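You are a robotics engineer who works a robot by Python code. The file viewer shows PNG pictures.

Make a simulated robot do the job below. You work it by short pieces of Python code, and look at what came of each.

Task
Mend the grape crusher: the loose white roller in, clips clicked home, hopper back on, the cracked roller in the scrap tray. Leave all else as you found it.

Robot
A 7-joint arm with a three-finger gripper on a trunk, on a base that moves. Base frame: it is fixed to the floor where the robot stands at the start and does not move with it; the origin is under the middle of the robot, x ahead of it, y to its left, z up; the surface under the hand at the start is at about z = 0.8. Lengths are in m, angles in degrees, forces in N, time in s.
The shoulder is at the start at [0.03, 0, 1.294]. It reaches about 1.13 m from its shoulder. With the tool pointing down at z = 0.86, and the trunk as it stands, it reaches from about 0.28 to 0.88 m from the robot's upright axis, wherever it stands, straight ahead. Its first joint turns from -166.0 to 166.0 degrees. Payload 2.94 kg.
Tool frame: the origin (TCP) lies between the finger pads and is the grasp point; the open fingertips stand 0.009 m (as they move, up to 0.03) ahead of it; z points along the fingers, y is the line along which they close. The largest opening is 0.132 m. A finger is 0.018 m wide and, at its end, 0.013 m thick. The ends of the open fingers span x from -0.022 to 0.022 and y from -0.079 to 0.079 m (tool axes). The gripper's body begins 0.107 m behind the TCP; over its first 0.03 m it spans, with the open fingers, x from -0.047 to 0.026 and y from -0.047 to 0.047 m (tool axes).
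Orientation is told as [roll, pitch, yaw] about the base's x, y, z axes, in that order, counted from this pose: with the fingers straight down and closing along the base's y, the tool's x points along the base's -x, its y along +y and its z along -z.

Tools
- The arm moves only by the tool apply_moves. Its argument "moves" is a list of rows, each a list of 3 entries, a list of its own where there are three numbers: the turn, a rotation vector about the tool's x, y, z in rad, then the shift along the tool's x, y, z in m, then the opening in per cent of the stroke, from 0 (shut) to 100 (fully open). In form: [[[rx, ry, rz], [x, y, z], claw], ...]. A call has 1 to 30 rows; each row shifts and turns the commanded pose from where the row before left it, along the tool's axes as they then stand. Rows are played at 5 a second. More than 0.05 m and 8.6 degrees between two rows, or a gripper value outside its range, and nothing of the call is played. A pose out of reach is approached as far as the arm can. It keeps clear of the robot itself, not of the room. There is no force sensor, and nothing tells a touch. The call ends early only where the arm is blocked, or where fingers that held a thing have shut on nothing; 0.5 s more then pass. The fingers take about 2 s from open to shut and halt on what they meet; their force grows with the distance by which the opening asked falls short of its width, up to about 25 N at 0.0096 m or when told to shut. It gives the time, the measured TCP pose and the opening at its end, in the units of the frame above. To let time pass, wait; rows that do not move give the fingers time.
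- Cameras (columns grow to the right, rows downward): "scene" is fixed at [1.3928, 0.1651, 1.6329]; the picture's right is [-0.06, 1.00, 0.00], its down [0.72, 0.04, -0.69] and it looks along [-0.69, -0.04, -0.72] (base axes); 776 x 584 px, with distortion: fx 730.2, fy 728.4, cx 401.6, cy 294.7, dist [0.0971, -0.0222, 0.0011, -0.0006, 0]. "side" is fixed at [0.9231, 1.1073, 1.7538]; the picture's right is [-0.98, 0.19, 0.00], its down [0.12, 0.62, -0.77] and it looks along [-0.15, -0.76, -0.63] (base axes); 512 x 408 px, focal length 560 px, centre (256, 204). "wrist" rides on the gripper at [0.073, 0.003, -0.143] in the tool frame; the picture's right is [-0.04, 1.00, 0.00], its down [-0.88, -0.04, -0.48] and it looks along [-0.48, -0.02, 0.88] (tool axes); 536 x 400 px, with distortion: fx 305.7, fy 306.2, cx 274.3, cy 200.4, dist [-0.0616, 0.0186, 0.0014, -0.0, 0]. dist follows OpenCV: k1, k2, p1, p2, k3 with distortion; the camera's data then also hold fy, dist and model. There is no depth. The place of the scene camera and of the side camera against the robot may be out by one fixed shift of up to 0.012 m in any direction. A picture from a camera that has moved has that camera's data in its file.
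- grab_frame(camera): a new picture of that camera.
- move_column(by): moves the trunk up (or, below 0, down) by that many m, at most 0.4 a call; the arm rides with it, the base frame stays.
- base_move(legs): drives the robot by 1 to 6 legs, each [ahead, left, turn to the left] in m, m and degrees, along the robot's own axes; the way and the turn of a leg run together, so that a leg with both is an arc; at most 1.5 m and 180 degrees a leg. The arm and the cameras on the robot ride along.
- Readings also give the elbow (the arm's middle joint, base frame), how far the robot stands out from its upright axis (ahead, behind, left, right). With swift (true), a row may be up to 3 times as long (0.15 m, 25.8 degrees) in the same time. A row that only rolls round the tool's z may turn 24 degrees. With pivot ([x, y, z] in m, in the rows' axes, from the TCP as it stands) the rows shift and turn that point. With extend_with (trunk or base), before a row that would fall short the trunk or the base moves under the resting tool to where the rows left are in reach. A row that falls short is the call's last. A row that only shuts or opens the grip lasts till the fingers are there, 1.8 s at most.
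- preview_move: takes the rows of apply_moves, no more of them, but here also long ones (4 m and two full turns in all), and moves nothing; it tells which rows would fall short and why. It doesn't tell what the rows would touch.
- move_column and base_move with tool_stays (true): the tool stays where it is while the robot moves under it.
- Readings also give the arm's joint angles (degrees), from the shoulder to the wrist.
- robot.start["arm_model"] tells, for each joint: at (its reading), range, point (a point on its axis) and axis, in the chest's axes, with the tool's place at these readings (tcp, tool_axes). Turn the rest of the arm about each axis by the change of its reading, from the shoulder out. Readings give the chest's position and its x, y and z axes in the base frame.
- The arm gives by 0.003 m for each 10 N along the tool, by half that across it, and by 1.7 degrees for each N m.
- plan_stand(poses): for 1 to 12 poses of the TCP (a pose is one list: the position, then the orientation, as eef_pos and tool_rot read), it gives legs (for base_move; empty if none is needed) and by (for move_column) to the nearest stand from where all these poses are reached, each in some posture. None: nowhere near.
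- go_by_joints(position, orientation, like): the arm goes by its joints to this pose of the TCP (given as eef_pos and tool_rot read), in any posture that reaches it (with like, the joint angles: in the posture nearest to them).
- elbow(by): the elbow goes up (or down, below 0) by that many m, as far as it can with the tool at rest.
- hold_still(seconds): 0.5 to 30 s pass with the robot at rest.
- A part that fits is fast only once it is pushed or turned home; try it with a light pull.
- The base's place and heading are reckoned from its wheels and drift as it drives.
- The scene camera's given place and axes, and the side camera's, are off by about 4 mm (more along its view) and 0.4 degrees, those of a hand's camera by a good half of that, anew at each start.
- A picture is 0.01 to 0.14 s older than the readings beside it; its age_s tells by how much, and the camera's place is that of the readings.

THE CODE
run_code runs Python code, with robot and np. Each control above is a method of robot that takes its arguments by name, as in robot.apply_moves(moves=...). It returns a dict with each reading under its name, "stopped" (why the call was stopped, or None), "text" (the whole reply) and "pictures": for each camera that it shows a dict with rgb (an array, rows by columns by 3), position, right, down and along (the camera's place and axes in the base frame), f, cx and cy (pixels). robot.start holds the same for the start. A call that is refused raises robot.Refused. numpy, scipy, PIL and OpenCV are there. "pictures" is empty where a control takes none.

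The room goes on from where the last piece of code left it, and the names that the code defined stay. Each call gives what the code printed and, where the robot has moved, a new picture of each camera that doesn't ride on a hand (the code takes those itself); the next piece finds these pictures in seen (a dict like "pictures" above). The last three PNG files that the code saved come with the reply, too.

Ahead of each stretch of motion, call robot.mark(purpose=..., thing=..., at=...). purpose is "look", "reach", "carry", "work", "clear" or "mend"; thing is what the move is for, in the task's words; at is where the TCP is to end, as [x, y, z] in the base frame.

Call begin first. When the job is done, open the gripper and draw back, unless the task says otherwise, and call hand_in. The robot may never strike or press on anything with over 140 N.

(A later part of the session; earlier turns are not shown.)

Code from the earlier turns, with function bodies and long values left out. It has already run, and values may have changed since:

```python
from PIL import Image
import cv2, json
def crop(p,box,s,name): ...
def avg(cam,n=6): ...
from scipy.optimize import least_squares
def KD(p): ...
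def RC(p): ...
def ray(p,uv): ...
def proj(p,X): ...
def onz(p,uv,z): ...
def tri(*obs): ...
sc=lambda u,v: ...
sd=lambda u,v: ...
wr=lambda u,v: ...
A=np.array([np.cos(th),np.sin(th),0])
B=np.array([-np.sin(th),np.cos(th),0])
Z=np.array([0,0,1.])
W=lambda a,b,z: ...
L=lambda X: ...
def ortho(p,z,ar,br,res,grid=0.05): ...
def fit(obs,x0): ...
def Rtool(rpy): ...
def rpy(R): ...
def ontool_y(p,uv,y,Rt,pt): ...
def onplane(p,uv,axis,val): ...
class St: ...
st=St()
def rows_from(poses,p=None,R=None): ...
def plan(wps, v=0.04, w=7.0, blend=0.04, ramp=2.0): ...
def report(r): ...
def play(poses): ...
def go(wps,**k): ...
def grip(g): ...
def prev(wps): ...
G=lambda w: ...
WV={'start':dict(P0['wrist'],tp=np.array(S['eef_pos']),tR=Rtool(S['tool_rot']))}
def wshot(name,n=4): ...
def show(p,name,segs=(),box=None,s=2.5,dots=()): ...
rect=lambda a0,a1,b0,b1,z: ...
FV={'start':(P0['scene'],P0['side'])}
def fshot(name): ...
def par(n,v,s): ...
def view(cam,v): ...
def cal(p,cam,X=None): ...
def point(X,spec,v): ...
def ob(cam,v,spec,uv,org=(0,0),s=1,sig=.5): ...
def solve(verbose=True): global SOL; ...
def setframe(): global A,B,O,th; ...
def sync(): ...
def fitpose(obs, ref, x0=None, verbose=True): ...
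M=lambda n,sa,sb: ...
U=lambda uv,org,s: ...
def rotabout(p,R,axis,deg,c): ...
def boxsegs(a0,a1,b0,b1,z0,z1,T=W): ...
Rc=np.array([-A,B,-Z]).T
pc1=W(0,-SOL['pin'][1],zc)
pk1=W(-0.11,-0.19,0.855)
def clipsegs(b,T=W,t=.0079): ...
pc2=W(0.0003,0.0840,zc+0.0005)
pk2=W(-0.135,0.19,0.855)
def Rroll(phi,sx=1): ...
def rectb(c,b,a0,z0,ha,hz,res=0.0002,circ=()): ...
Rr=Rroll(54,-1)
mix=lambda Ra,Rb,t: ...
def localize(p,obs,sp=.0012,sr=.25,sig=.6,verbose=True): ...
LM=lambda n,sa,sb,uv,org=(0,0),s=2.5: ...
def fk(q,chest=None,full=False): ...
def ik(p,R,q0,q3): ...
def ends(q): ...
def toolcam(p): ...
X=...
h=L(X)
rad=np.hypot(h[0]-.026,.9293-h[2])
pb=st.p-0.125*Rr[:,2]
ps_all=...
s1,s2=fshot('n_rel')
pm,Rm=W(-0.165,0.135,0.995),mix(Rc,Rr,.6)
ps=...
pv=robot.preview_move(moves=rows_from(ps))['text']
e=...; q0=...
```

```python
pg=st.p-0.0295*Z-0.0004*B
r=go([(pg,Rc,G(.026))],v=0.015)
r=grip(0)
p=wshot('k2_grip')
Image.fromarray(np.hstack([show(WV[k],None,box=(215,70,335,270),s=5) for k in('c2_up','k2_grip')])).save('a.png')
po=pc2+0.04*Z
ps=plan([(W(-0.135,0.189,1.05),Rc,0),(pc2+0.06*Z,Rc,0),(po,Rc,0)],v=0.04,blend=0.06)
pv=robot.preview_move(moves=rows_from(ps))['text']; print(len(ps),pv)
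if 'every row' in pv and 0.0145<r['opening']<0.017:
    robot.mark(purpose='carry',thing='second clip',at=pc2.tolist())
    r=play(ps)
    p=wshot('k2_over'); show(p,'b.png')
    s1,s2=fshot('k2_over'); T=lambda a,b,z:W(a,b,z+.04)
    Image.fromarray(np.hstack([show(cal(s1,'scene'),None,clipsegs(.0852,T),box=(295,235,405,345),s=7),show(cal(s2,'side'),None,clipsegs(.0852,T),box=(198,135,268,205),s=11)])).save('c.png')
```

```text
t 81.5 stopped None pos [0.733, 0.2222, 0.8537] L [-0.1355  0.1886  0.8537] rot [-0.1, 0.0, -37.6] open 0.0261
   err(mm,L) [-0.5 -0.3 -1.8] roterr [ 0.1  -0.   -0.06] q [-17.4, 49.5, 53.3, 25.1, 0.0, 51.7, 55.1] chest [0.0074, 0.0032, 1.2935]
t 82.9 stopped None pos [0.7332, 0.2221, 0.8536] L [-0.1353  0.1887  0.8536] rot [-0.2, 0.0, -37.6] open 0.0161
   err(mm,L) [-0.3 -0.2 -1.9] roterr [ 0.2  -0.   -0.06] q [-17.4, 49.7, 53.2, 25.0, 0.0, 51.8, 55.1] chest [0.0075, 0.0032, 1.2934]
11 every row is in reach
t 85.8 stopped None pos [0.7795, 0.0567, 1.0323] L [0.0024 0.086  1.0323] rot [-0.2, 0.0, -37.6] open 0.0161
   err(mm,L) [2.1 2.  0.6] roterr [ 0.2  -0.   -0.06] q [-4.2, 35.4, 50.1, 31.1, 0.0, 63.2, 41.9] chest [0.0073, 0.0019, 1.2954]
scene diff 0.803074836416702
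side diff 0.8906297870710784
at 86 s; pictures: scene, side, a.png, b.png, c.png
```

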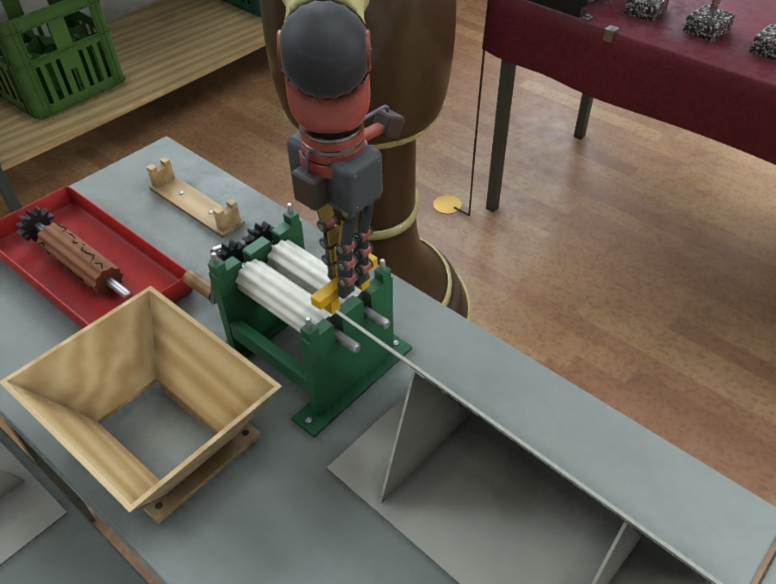

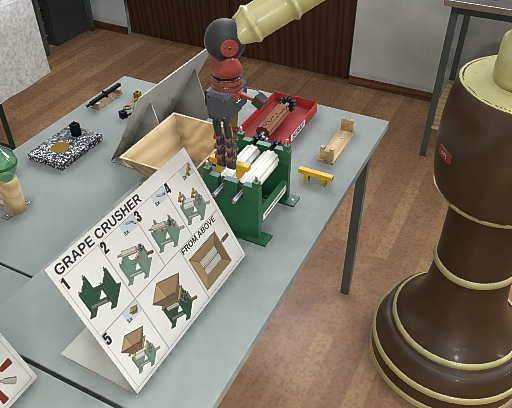

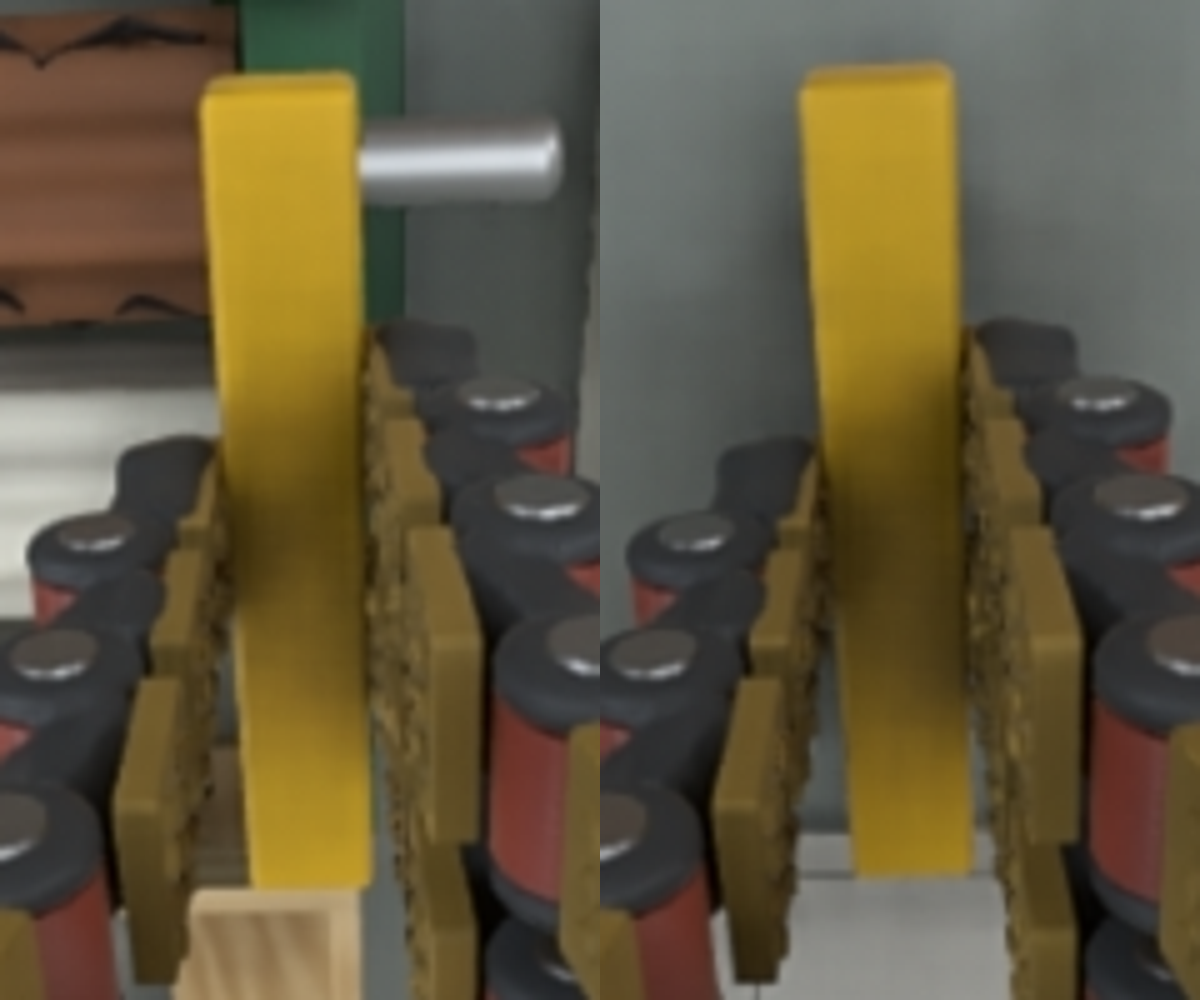

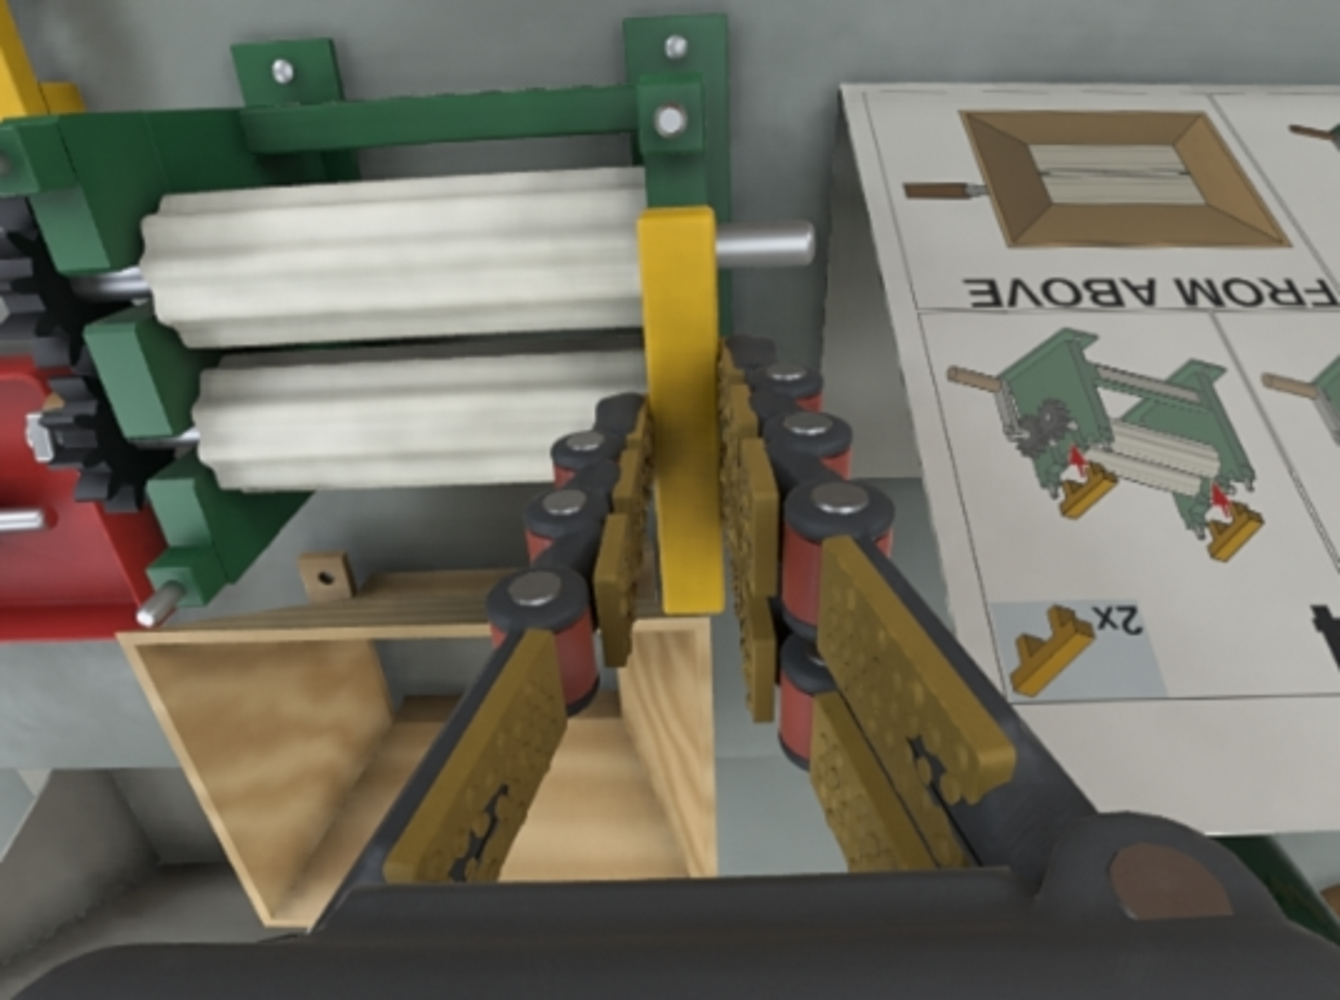

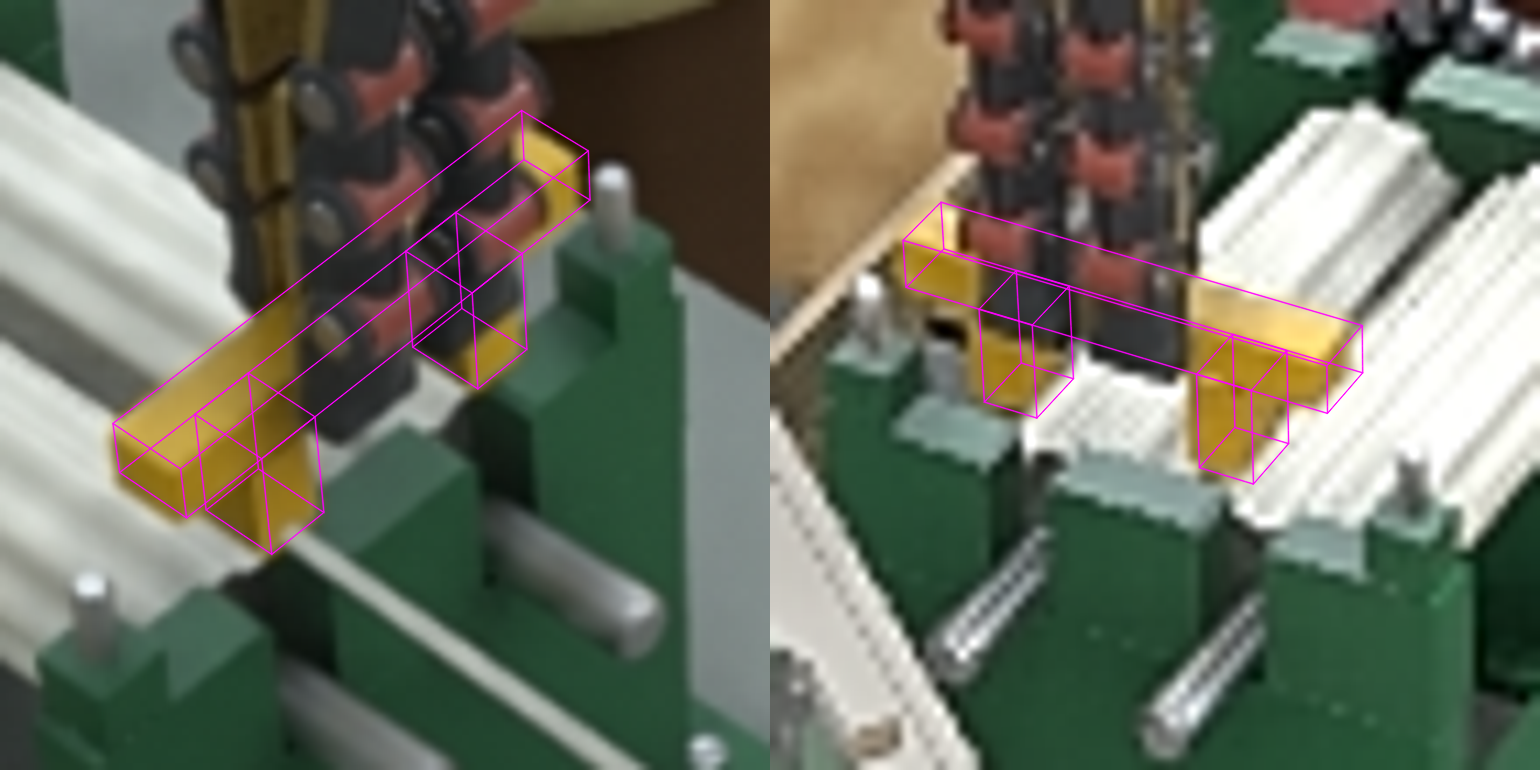

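```python
from scipy import ndimage as ndi
def blob(p,X,rad):
    c=cal(p,'wrist'); uv=proj(c,X)[0]; d=(X-c['position'])@c['along']; rp=rad*306/d
    im=p['rgb'].astype(float); g=(im[...,1]-im[...,0])/(im.sum(2)/3+5)
    yy,xx=np.mgrid[:400,:536]+.5
    w=np.clip((0.45-g)/0.3,0,1)
    for k in (2.0,1.6,1.45,1.45):
        m=((xx-uv[0])**2+(yy-uv[1])**2<(rp*k+.5)**2)*w; uv=np.array([(m*xx).sum(),(m*yy).sum()])/m.sum()
    return uv
def clipedges(p):
    im=p['rgb'].astype(float); y=im[...,0]-im[...,2]
    def cross(pr,i0,i1):
        s=np.abs(np.gradient(pr))[i0:i1]; k=s.argmax(); w=s[max(k-2,0):k+3]; return i0+max(k-2,0)+(w*np.arange(len(w))).sum()/w.sum()+.5
    return np.array([cross(y[:,266:277].mean(1),70,100),cross(y[:,273:282].mean(1),235,262),cross(y[105:120].mean(0),245,268),cross(y[105:120].mean(0),276,298)])
def loc_clip(name,sb,verbose=True):
    p=WV[name]; obs=[(X,blob(p,X,rad)) for X,rad in [(W(*M('pin',-1,sb))-.003*Z,.004),(W(*M('screw',-1,sb)),.005),(W(*M('screw',-1,-sb)),.005)]]
    if verbose: print(name,[ (o[1]*2.5).round(1) for o in obs],clipedges(p).round(2))
    q=localize(p,obs,sp=.0015,sr=.25,sig=.2,verbose=verbose); e=clipedges(p)
    # near bottom edge and far top edge of the bar -> a and z of the clip; side edges -> b
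    def f(x):
        return [proj(q,W(x[0]-.05,x[1],x[2]-.012))[0,1]-e[0],proj(q,W(x[0]+.05,x[1],x[2]))[0,1]-e[1],proj(q,W(x[0]-.036,x[1],x[2]))[0,0]-(e[2]+e[3])/2]
    x=least_squares(f,[0,sb*.085,q['tp'][2]-.018]).x; print('   clip',x); return x
for k in ('c2_grip','c2_up','k2_over'): loc_clip(k,1)
for k in ('c1_grip','c1_up'): loc_clip(k,-1)
```

```text
c2_grip [array([674.7, 143. ]), array([680.7,  49.5]), array([238.6,  75. ])] [ 87.41 248.39 256.46 286.8 ]
loc L [-0.0003  0.0858  0.99  ] vs cmd mm [ -0.6   1.8 -41.7] rot vs cmd (A,B,Z) [-0.23 -0.05  0.43] res [-0.   0.   0.  -0.1  0.   0. ]
   clip [0.0017 0.0845 0.9701]
c2_up [array([687.9, 132.5]), array([687.8,  55.6]), array([299. ,  77.7])] [ 84.7  247.65 256.29 287.17]
loc L [-0.0016  0.0846  1.0358] vs cmd mm [-1.9  0.6  4.1] rot vs cmd (A,B,Z) [-0.28 -0.06  0.26] res [ 0.   0.  -0.  -0.1  0.   0. ]
   clip [-0.0001  0.0825  1.0167]
k2_over [array([673.1, 119.6]), array([677.1,  48.5]), array([282.9,  71.7])] [ 82.8  245.12 256.52 286.57]
loc L [0.0026 0.0875 1.0325] vs cmd mm [2.3 3.5 0.9] rot vs cmd (A,B,Z) [-0.15  0.1   0.4 ] res [ 0.   0.   0.  -0.1 -0.   0.1]
   clip [0.0021 0.0854 1.0114]
c1_grip [array([673.8, 147.8]), array([681.1,  52.4]), array([1132.8,   40.6])] [ 89.28 249.81 256.41 286.99]
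loc L [-0.0013 -0.084   0.9922] vs cmd mm [  -1.6 -168.   -39.5] rot vs cmd (A,B,Z) [-0.31  0.1   0.38] res [ 0.   0.  -0.1  0.   0.1 -0. ]
   clip [ 0.0018 -0.0857  0.9707]
c1_up [array([680.2, 137.3]), array([683.1,  58.8]), array([1078.4,   48.4])] [ 86.4  249.74 256.35 286.58]
loc L [-0.0011 -0.0859  1.0367] vs cmd mm [  -1.4 -169.9    5. ] rot vs cmd (A,B,Z) [-0.2  -0.02  0.32] res [-0. -0. -0.  0.  0. -0.]
   clip [-0.0004 -0.0863  1.019 ]
at 86 s; pictures: none, as the robot has not moved
```

```python
p0=st.p+0.0004*A+0.0006*B
r=play([(p0-d*Z,Rc,0) for d in (.004,.010,.013)])
p=wshot('k2_mouth'); x=loc_clip('k2_mouth',1)
s1,s2=fshot('k2_mouth'); T=lambda a,b,z:W(a,b,z+x[2]-.9709)
Image.fromarray(np.hstack([show(cal(s1,'scene'),None,clipsegs(.0852,T),box=(295,235,405,345),s=7),show(cal(s2,'side'),None,clipsegs(.0852,T),box=(198,135,268,205),s=11)])).save('c.png')
```

```text
t 86.6 stopped None pos [0.7773, 0.0559, 1.0186] L [0.0011 0.0841 1.0186] rot [-0.2, 0.0, -37.6] open 0.0161
   err(mm,L) [ 0.4 -0.5 -0.1] roterr [ 0.2  -0.   -0.06] q [-4.2, 35.9, 50.6, 31.3, 0.0, 62.0, 41.9] chest [0.0074, 0.0018, 1.2954]
k2_mouth [array([679.7, 126.8]), array([680.8,  50.1]), array([273.2,  74.6])] [ 82.8  245.45 256.51 286.53]
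loc L [0.0018 0.0839 1.0195] vs cmd mm [ 1.1 -0.7  0.8] rot vs cmd (A,B,Z) [-0.07  0.11  0.23] res [-0.   0.   0.1 -0.1 -0.   0. ]
   clip [0.0009 0.0839 0.9986]
scene diff 0.8022900190651038
side diff 0.8941865808823529
at 87 s; pictures: scene, side, c.png
```

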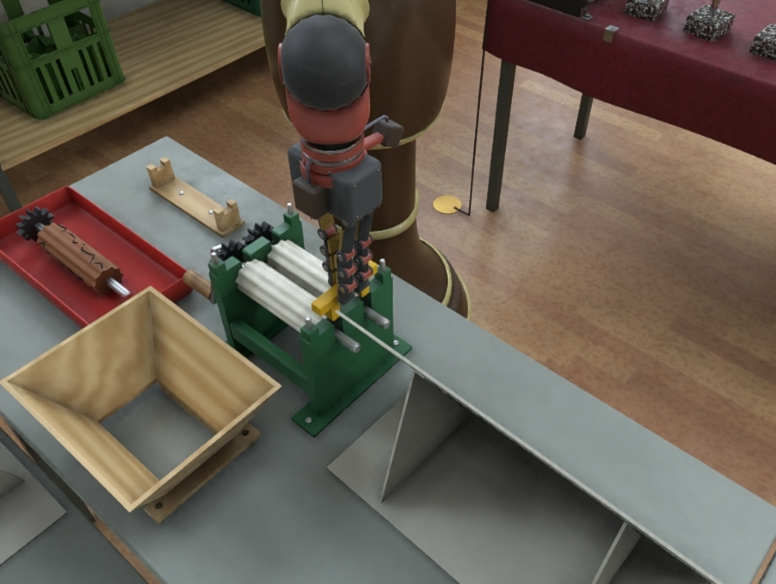

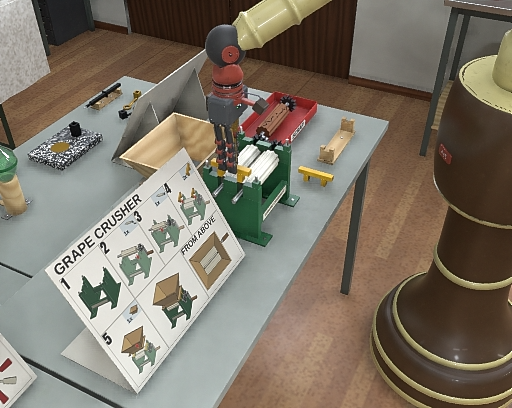

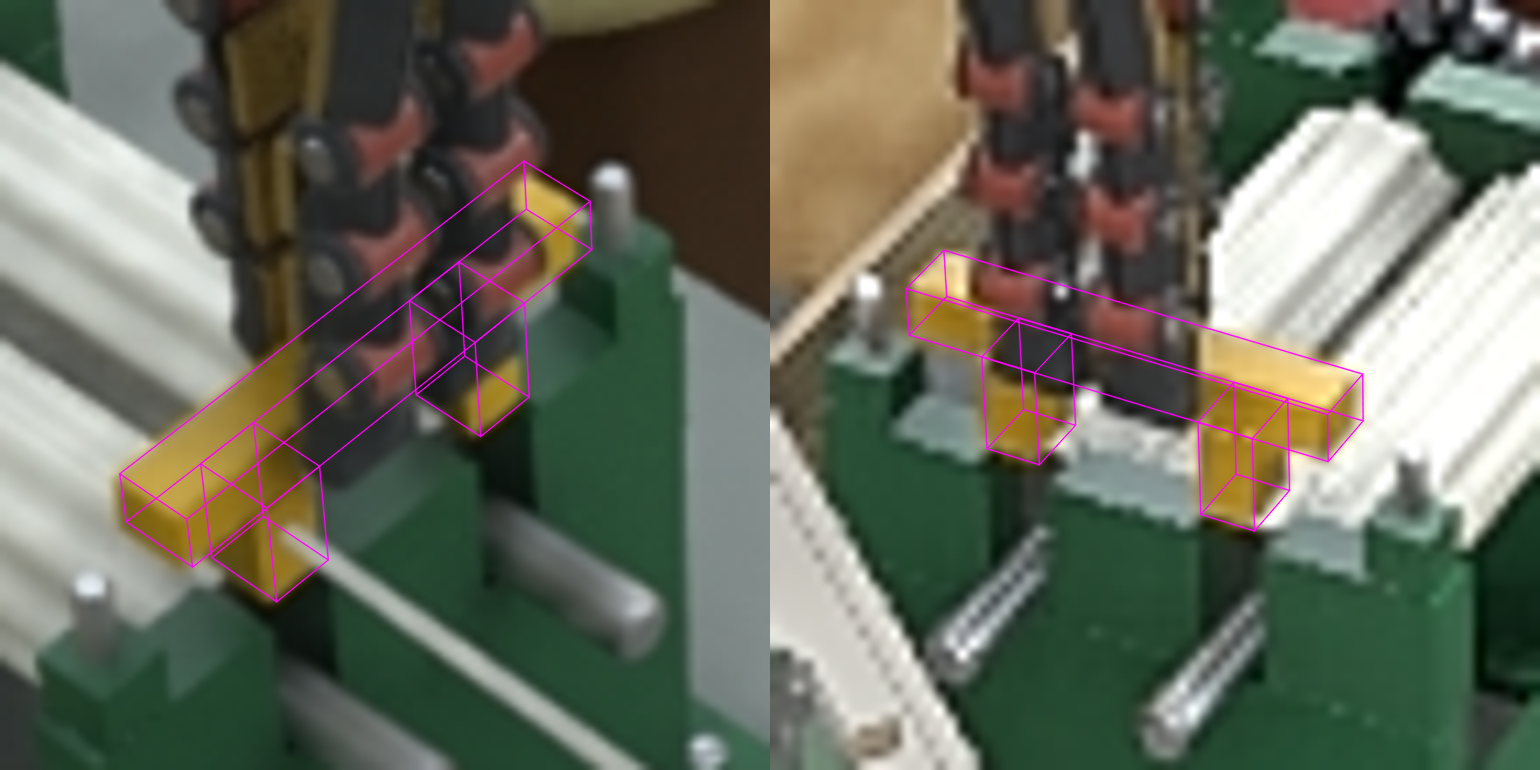

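```python
p0=st.p-0.0002*A+0.0005*B
h2=p0-0.0277*Z
robot.mark(purpose='work',thing='second clip',at=h2.tolist())
r=play([(p0-d*Z,Rc,0) for d in (.003,.007,.013,.019,.024,.028,.031,.033)])
p=wshot('k2_press'); x=loc_clip('k2_press',1)
s1,s2=fshot('k2_press')
Image.fromarray(np.hstack([show(WV[k],None,box=(215,30,335,290),s=4) for k in('c2_grip','k2_press')])).save('a.png')
Image.fromarray(np.vstack([np.hstack([show(FV[k][0],None,box=(295,255,405,355),s=6) for k in('c1_pre','k2_press')]),np.hstack([show(FV[k][1],None,box=(200,150,266,205),s=10) for k in('c1_pre','k2_press')])])).save('c.png')
```

```text
t 88.4 stopped None pos [0.7767, 0.0577, 0.9932] L [-0.0004  0.0851  0.9932] rot [-0.3, 0.0, -37.7] open 0.0161
   err(mm,L) [-0.9  0.   7.5] roterr [0.3  0.   0.04] q [-4.4, 38.9, 50.0, 30.5, -0.1, 60.5, 42.1] chest [0.0064, 0.0024, 1.2939]
k2_press [array([673.8, 138.5]), array([678.9,  49.5]), array([239.5,  76.3])] [ 83.65 245.59 256.45 286.41]
loc L [-0.0009  0.0865  0.9935] vs cmd mm [-1.4  1.4  7.8] rot vs cmd (A,B,Z) [-0.19  0.01  0.23] res [-0.  -0.   0.  -0.1 -0.   0.1]
   clip [0.0004 0.0846 0.9713]
scene diff 0.803617662288754
side diff 0.893484477124183
at 88 s; pictures: scene, side, a.png, c.png
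```

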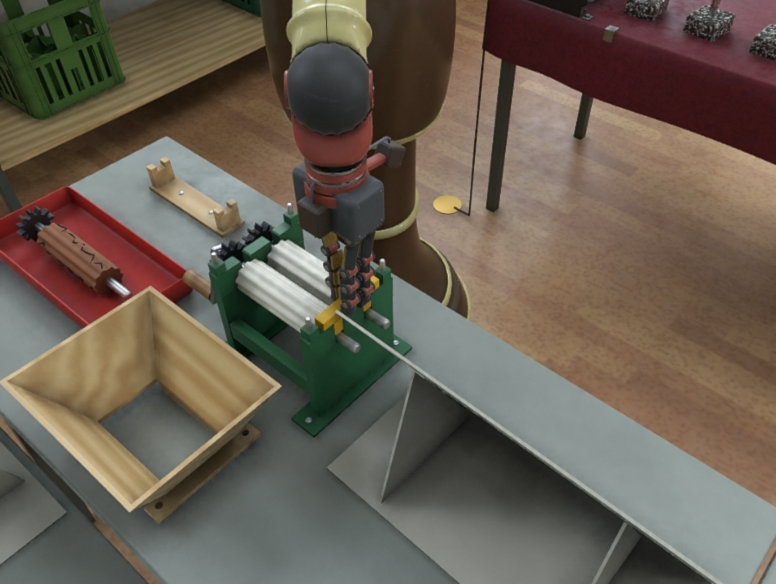

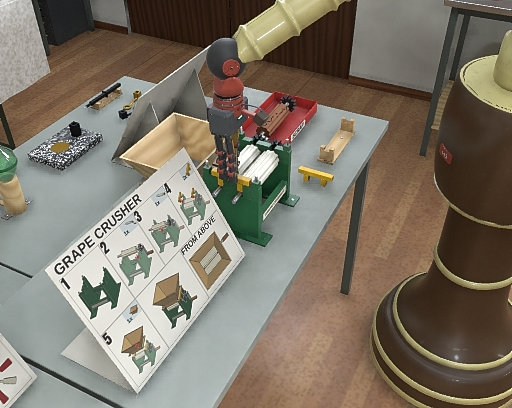

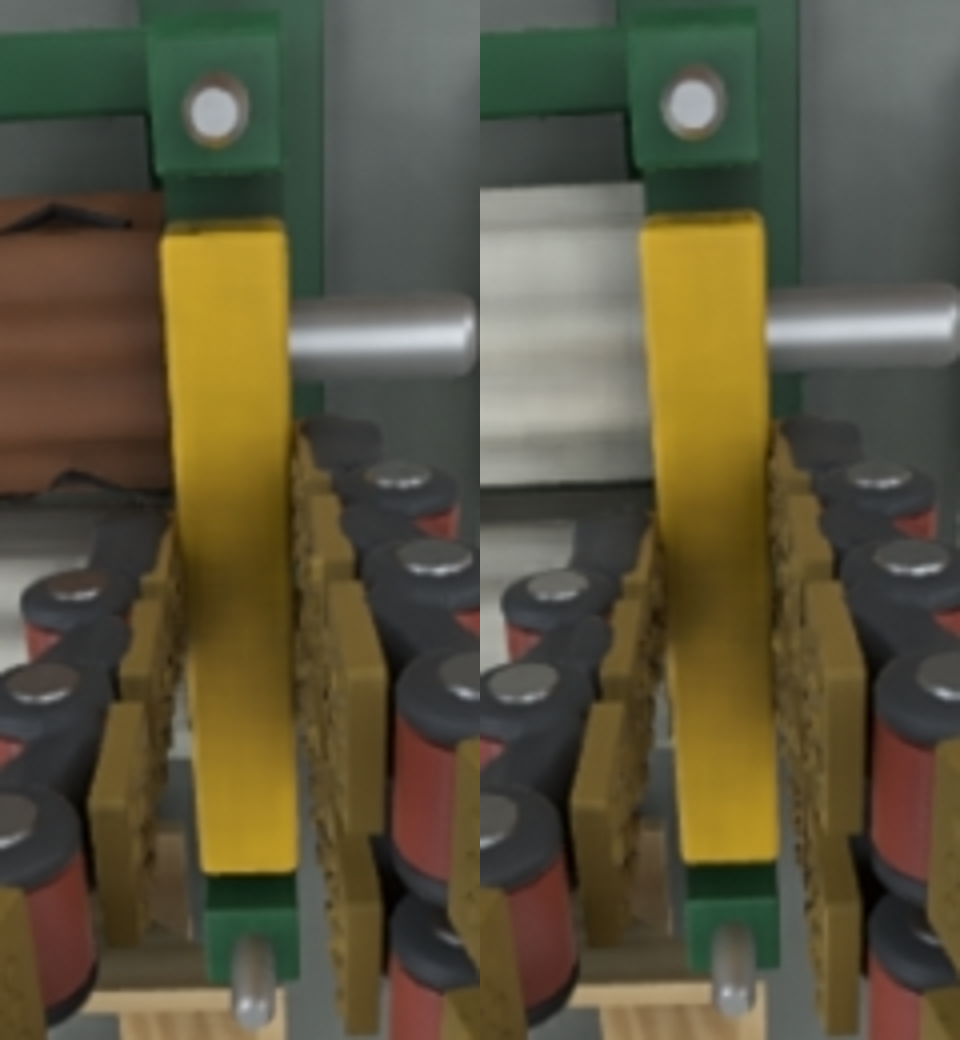

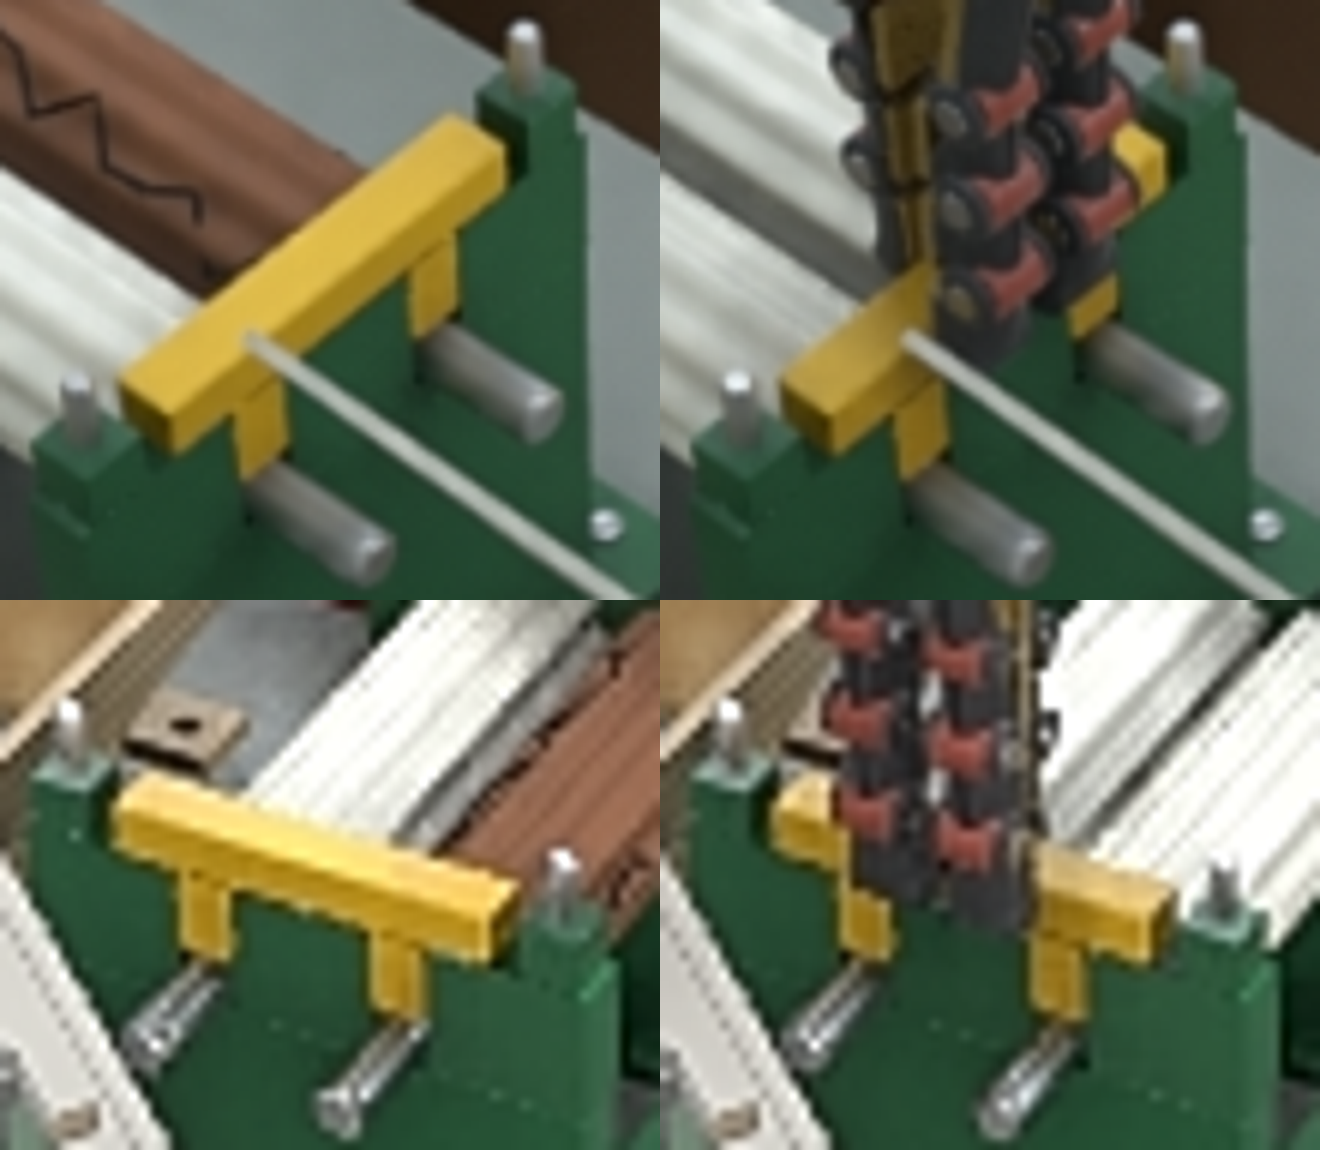

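```python
def shift(i0,i1,box):
    f=lambda im:np.clip((im[...,0].astype(np.float32)-im[...,2])/(im[...,0].astype(np.float32)+im[...,2]+10),0,.7)[box[1]:box[3],box[0]:box[2]].astype(np.float32)
    w=np.eye(2,3,dtype=np.float32)
    cc_,w=cv2.findTransformECC(f(i0['rgb']),f(i1['rgb']),w,cv2.MOTION_TRANSLATION,(3,100,1e-6),None,3); return w[:,2].round(2),round(cc_,3)
r=play([(st.p+0.005*Z,Rc,0),(st.p+0.0085*Z,Rc,0),(st.p+0.010*Z,Rc,0)])
p=wshot('k2_pull'); x=loc_clip('k2_pull',1)
s1,s2=fshot('k2_pull')
for k in ('k2_press','k2_pull'): print(k,shift(FV['c1_pre'][0],FV[k][0],(310,316,346,340)),shift(FV['c1_pre'][1],FV[k][1],(238,174,256,196)))
Image.fromarray(np.vstack([np.hstack([show(FV[k][0],None,box=(295,255,405,355),s=6) for k in('k2_press','k2_pull')]),np.hstack([show(FV[k][1],None,box=(200,150,266,205),s=10) for k in('k2_press','k2_pull')])])).save('c.png')
```

```text
t 89.5 stopped None pos [0.7767, 0.0576, 0.9932] L [-0.0004  0.085   0.9932] rot [-0.3, 0.1, -37.7] open 0.0161
   err(mm,L) [-0.9 -0.1 -2.5] roterr [0.3  0.1  0.04] q [-4.3, 37.8, 51.5, 30.0, 0.0, 60.5, 42.0] chest [0.0089, 0.0025, 1.2934]
k2_pull [array([674. , 138.2]), array([678.8,  49.8]), array([239.7,  76.8])] [ 83.67 245.59 256.5  286.41]
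loc L [-0.0008  0.0864  0.9936] vs cmd mm [-1.3  1.3 -2. ] rot vs cmd (A,B,Z) [-0.19  0.12  0.21] res [-0.  -0.   0.  -0.1 -0.   0.1]
   clip [0.0004 0.0846 0.9714]
scene diff 0.8014095819799464
side diff 0.8926515267565359
k2_press (array([0.09, 0.3 ], dtype=float32), 0.998) (array([-0.36,  0.85], dtype=float32), 0.91)
k2_pull (array([0.13, 0.35], dtype=float32), 0.998) (array([-0.43,  0.87], dtype=float32), 0.907)
at 90 s; pictures: scene, side, c.png
```

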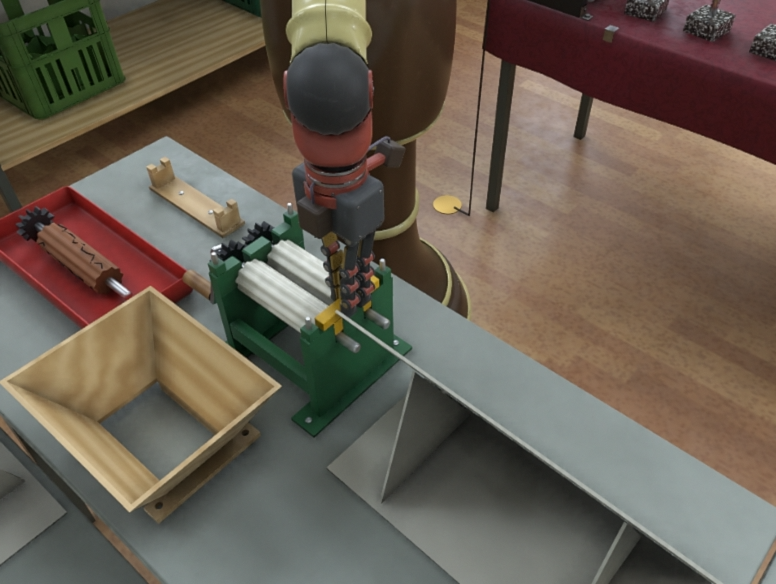

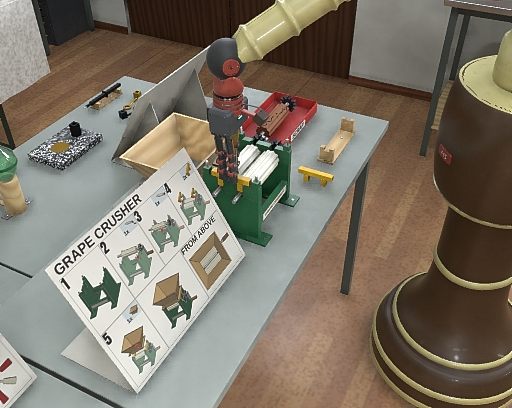

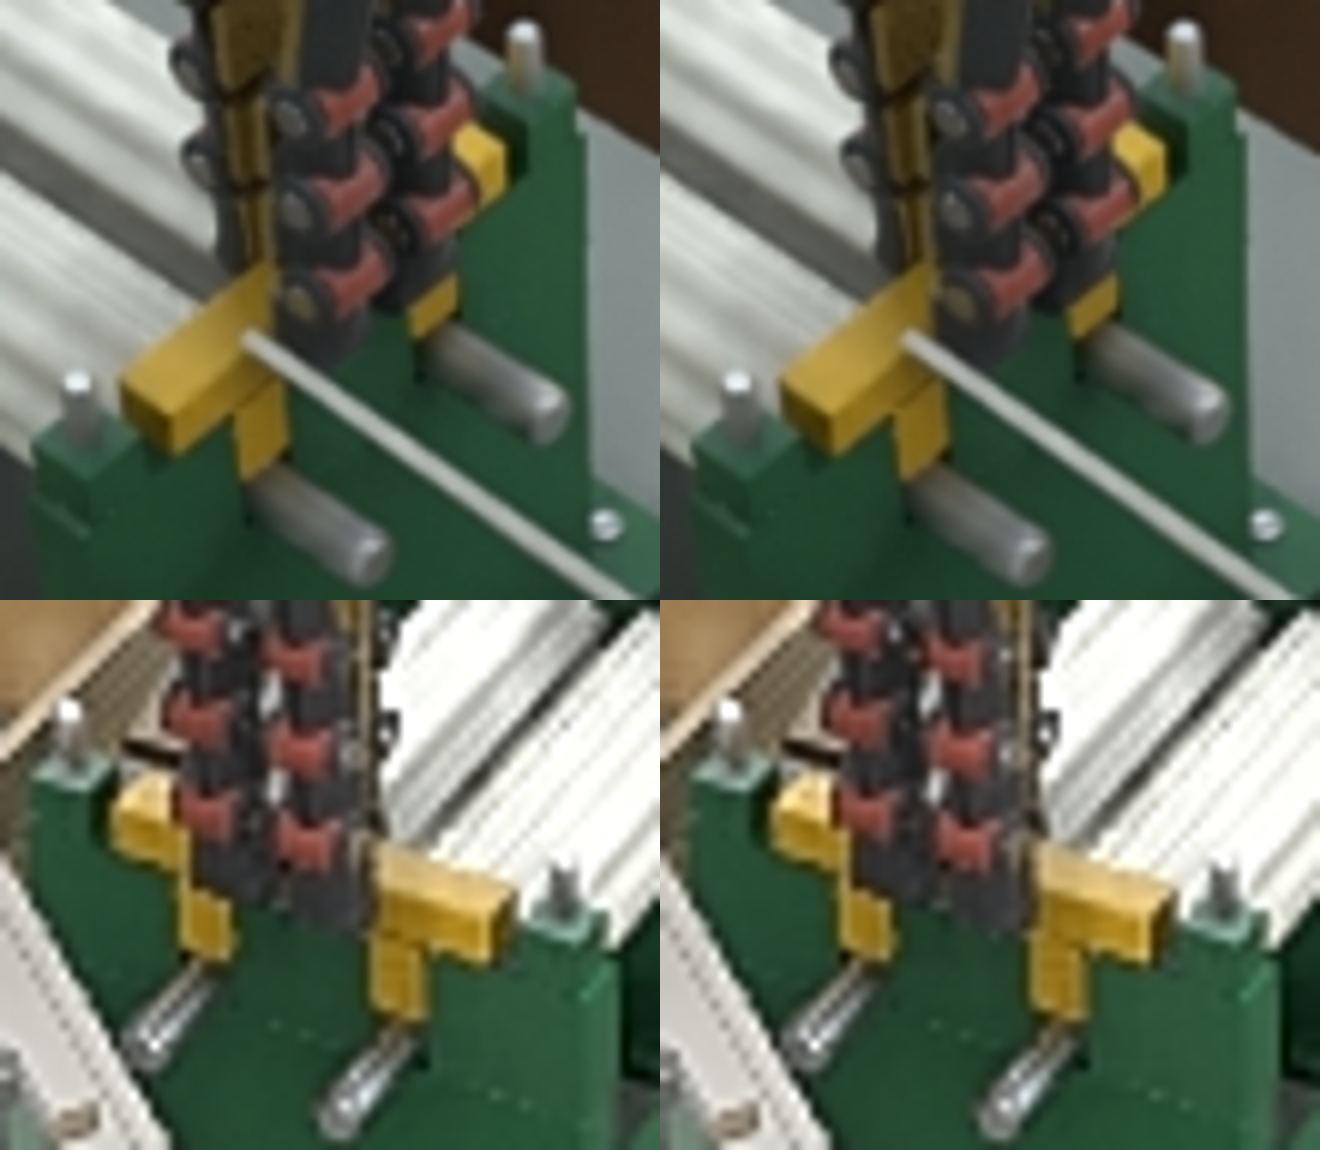

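```python
robot.mark(purpose='clear',thing='second clip',at=W(0,0.085,1.05).tolist())
r=grip(G(.03))
ps=plan([(W(0,0.085,1.06),Rc,G(.03)),(W(-0.11,-0.19,1.06),Rc,G(.03)),(W(-0.11,-0.19,0.885),Rc,G(.03))],v=0.045,blend=0.06)
pv=robot.preview_move(moves=rows_from(ps))['text']; print(len(ps),pv)
if 'every row' in pv:
    robot.mark(purpose='reach',thing='gear-side clip',at=pk1.tolist())
    r=play(ps)
    p=wshot('k1_pre'); show(cal(p,'wrist'),'a.png',clipsegs(0,T=lambda a,b,z:W(a-.1085,b-.19,z-.1365)))
    s1,s2=fshot('k1_pre')
    print(shift(FV['c1_pre'][0],s1,(310,275,385,340)),shift(FV['c1_pre'][1],s2,(208,165,256,196)))
    Image.fromarray(np.hstack([show(FV[k][0],None,box=(295,255,405,355),s=6) for k in('c1_pre','k1_pre')])).save('c.png')
```

```text
t 90.5 stopped None pos [0.7773, 0.0561, 0.9953] L [0.001  0.0842 0.9953] rot [-0.4, 0.1, -37.7] open 0.0305
   err(mm,L) [ 0.5 -0.9 -0.4] roterr [0.4  0.1  0.04] q [-4.3, 37.9, 51.2, 29.8, -0.1, 60.9, 42.0] chest [0.0079, 0.0017, 1.2932]
14 every row is in reach
t 94.5 stopped None pos [0.5225, -0.0936, 0.8875] L [-0.1092 -0.19    0.8875] rot [-0.3, 0.1, -37.7] open 0.03
   err(mm,L) [0.8 0.  2.5] roterr [0.3  0.1  0.04] q [10.8, 6.2, 79.6, 63.5, -0.2, 30.6, 27.1] chest [0.006, 0.0012, 1.2944]
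scene diff 0.8030329108412183
side diff 0.8942312602124183
(array([0.05, 0.34], dtype=float32), 0.906) (array([-0.19,  0.14], dtype=float32), 0.941)
at 95 s; pictures: scene, side, a.png, c.png
```

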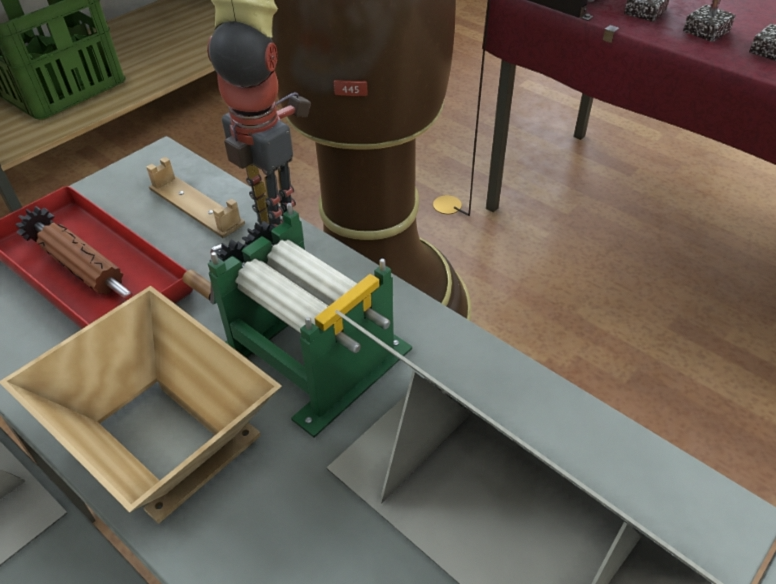

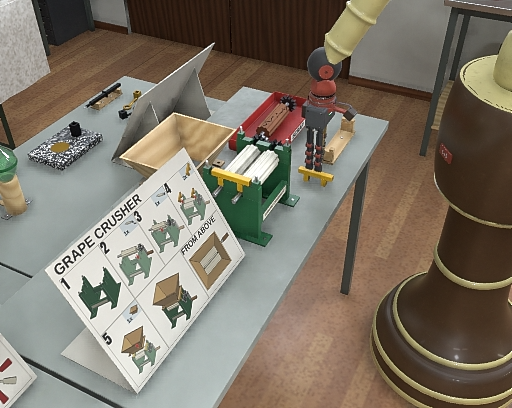

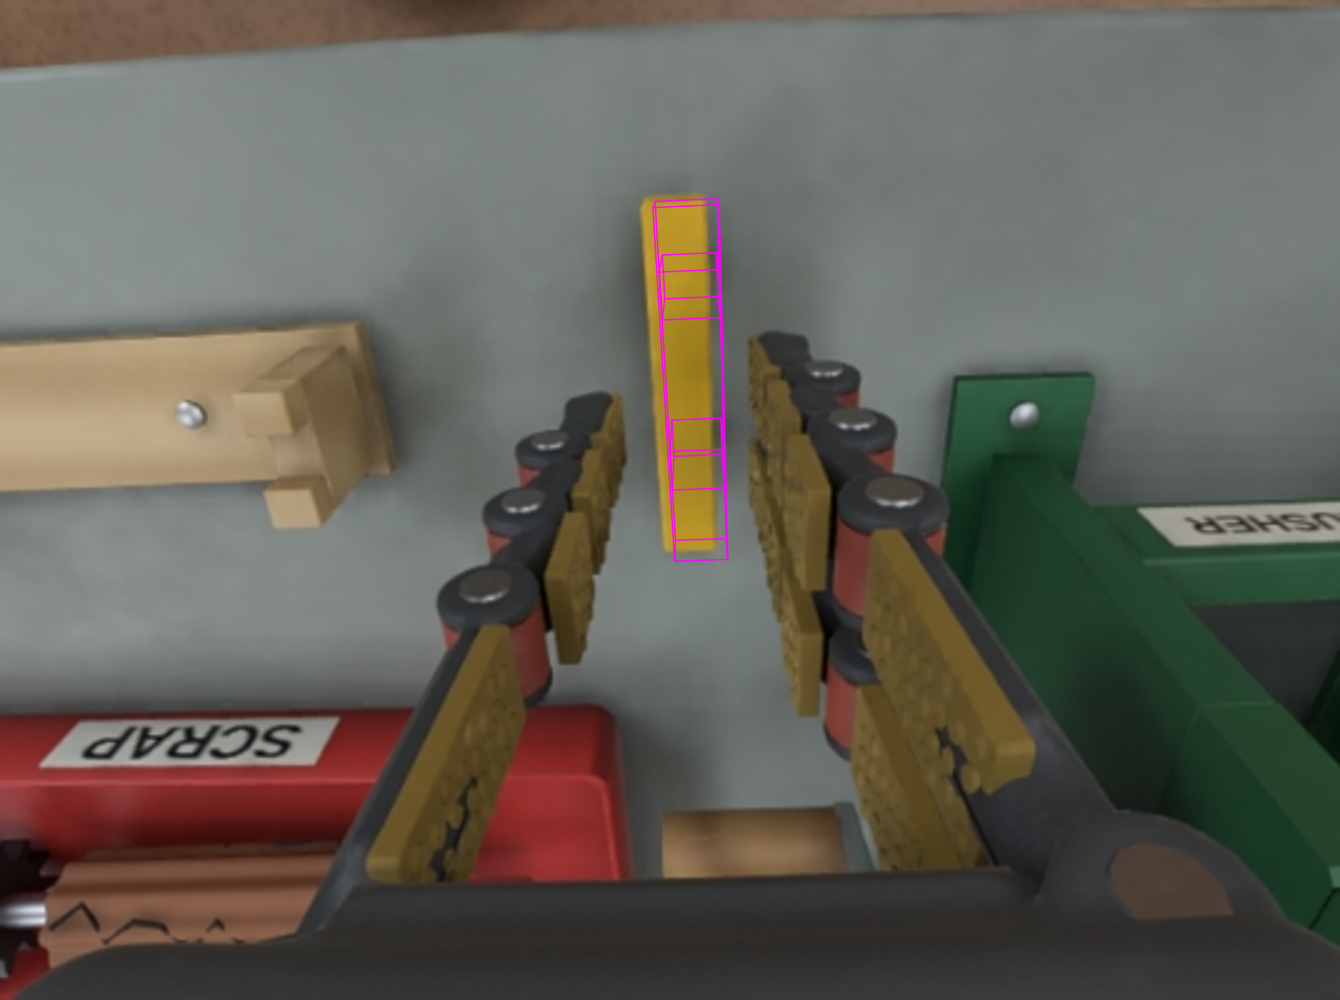

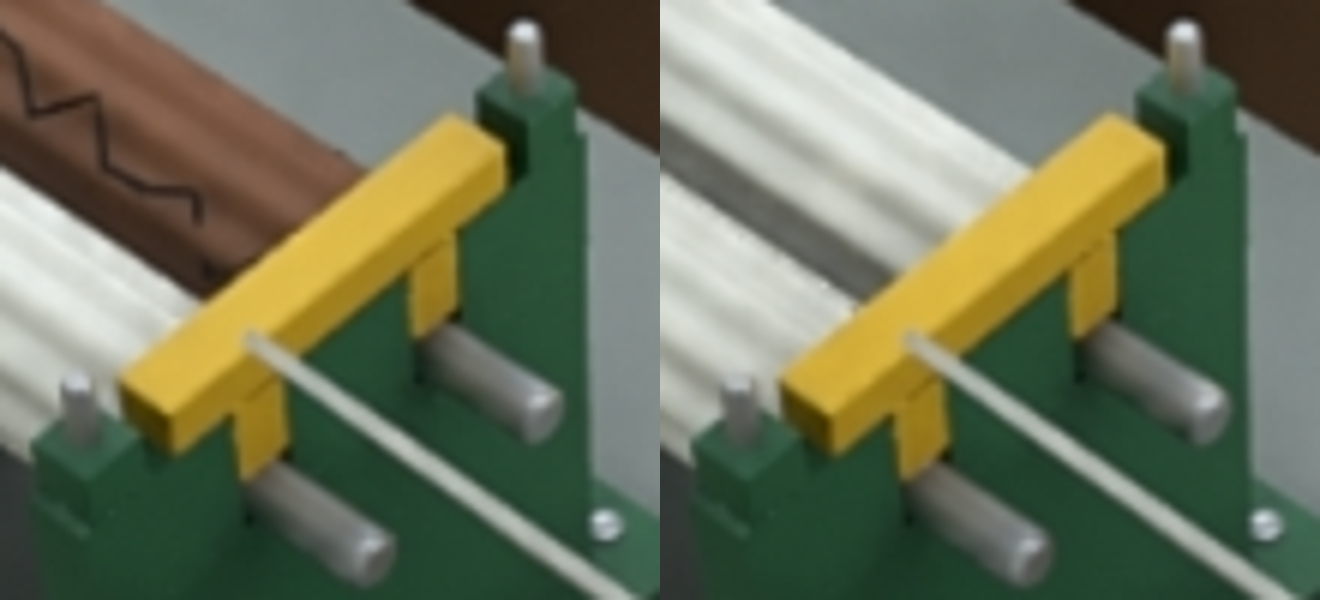

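```python
pg=st.p-0.0315*Z-0.0008*B
r=go([(pg,Rc,G(.026))],v=0.016)
r=grip(0)
p=wshot('k1_grip'); print(clipedges(p))
po=W(0.0005,-0.0855,0.9927+0.04)
ps=plan([(W(-0.11,-0.191,1.055),Rc,0),(po+0.025*Z,Rc,0),(po,Rc,0)],v=0.04,blend=0.06)
pv=robot.preview_move(moves=rows_from(ps))['text']; print(len(ps),pv)
if 'every row' in pv and 0.0145<r['opening']<0.017:
    robot.mark(purpose='carry',thing='gear-side clip',at=pc1.tolist())
    r=play(ps)
    p=wshot('k1_over'); show(p,'b.png'); x=loc_clip('k1_over',-1)
    s1,s2=fshot('k1_over'); T=lambda a,b,z:W(a,b,z+x[2]-.9713)
    Image.fromarray(np.hstack([show(cal(s1,'scene'),None,clipsegs(-.0852,T),box=(200,175,310,285),s=7),show(cal(s2,'side'),None,clipsegs(-.0852,T),box=(230,100,300,170),s=11)])).save('c.png')
```

```text
t 95.8 stopped None pos [0.5203, -0.0948, 0.8539] L [-0.1102 -0.1923  0.8539] rot [-0.2, 0.0, -37.7] open 0.0272
   err(mm,L) [-0.2 -1.5  0.4] roterr [0.2  0.   0.04] q [11.0, 10.6, 80.2, 61.2, 0.0, 27.8, 26.8] chest [0.0063, 0.0011, 1.2944]
t 97.0 stopped None pos [0.5203, -0.0947, 0.8544] L [-0.1103 -0.1922  0.8544] rot [-0.2, 0.0, -37.7] open 0.016
   err(mm,L) [-0.3 -1.4  0.9] roterr [0.2  0.   0.04] q [11.0, 10.6, 80.2, 61.2, -0.1, 27.8, 26.8] chest [0.0062, 0.0011, 1.2944]
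[ 85.5679 246.6558 256.2762 286.4473]
11 every row is in reach
t 99.7 stopped None pos [0.6732, -0.0783, 1.0341] L [ 0.0007 -0.0858  1.0341] rot [-0.2, -0.1, -37.7] open 0.016
   err(mm,L) [ 0.2 -0.3  1.4] roterr [ 0.2  -0.1   0.04] q [7.0, 16.3, 59.0, 52.6, -0.1, 51.9, 30.7] chest [0.0062, 0.0003, 1.2936]
k1_over [array([682.6, 126.8]), array([681.9,  52. ]), array([1080.6,   38.6])] [ 84.73 246.56 256.23 286.55]
loc L [ 0.0004 -0.0862  1.0348] vs cmd mm [-0.1 -0.7  2.1] rot vs cmd (A,B,Z) [-0.07  0.02 -0.06] res [-0.  0. -0. -0.  0.  0.]
   clip [ 0.0013 -0.0874  1.0141]
scene diff 0.8021598291201808
side diff 0.8953530305351307
at 100 s; pictures: scene, side, b.png, c.png
```

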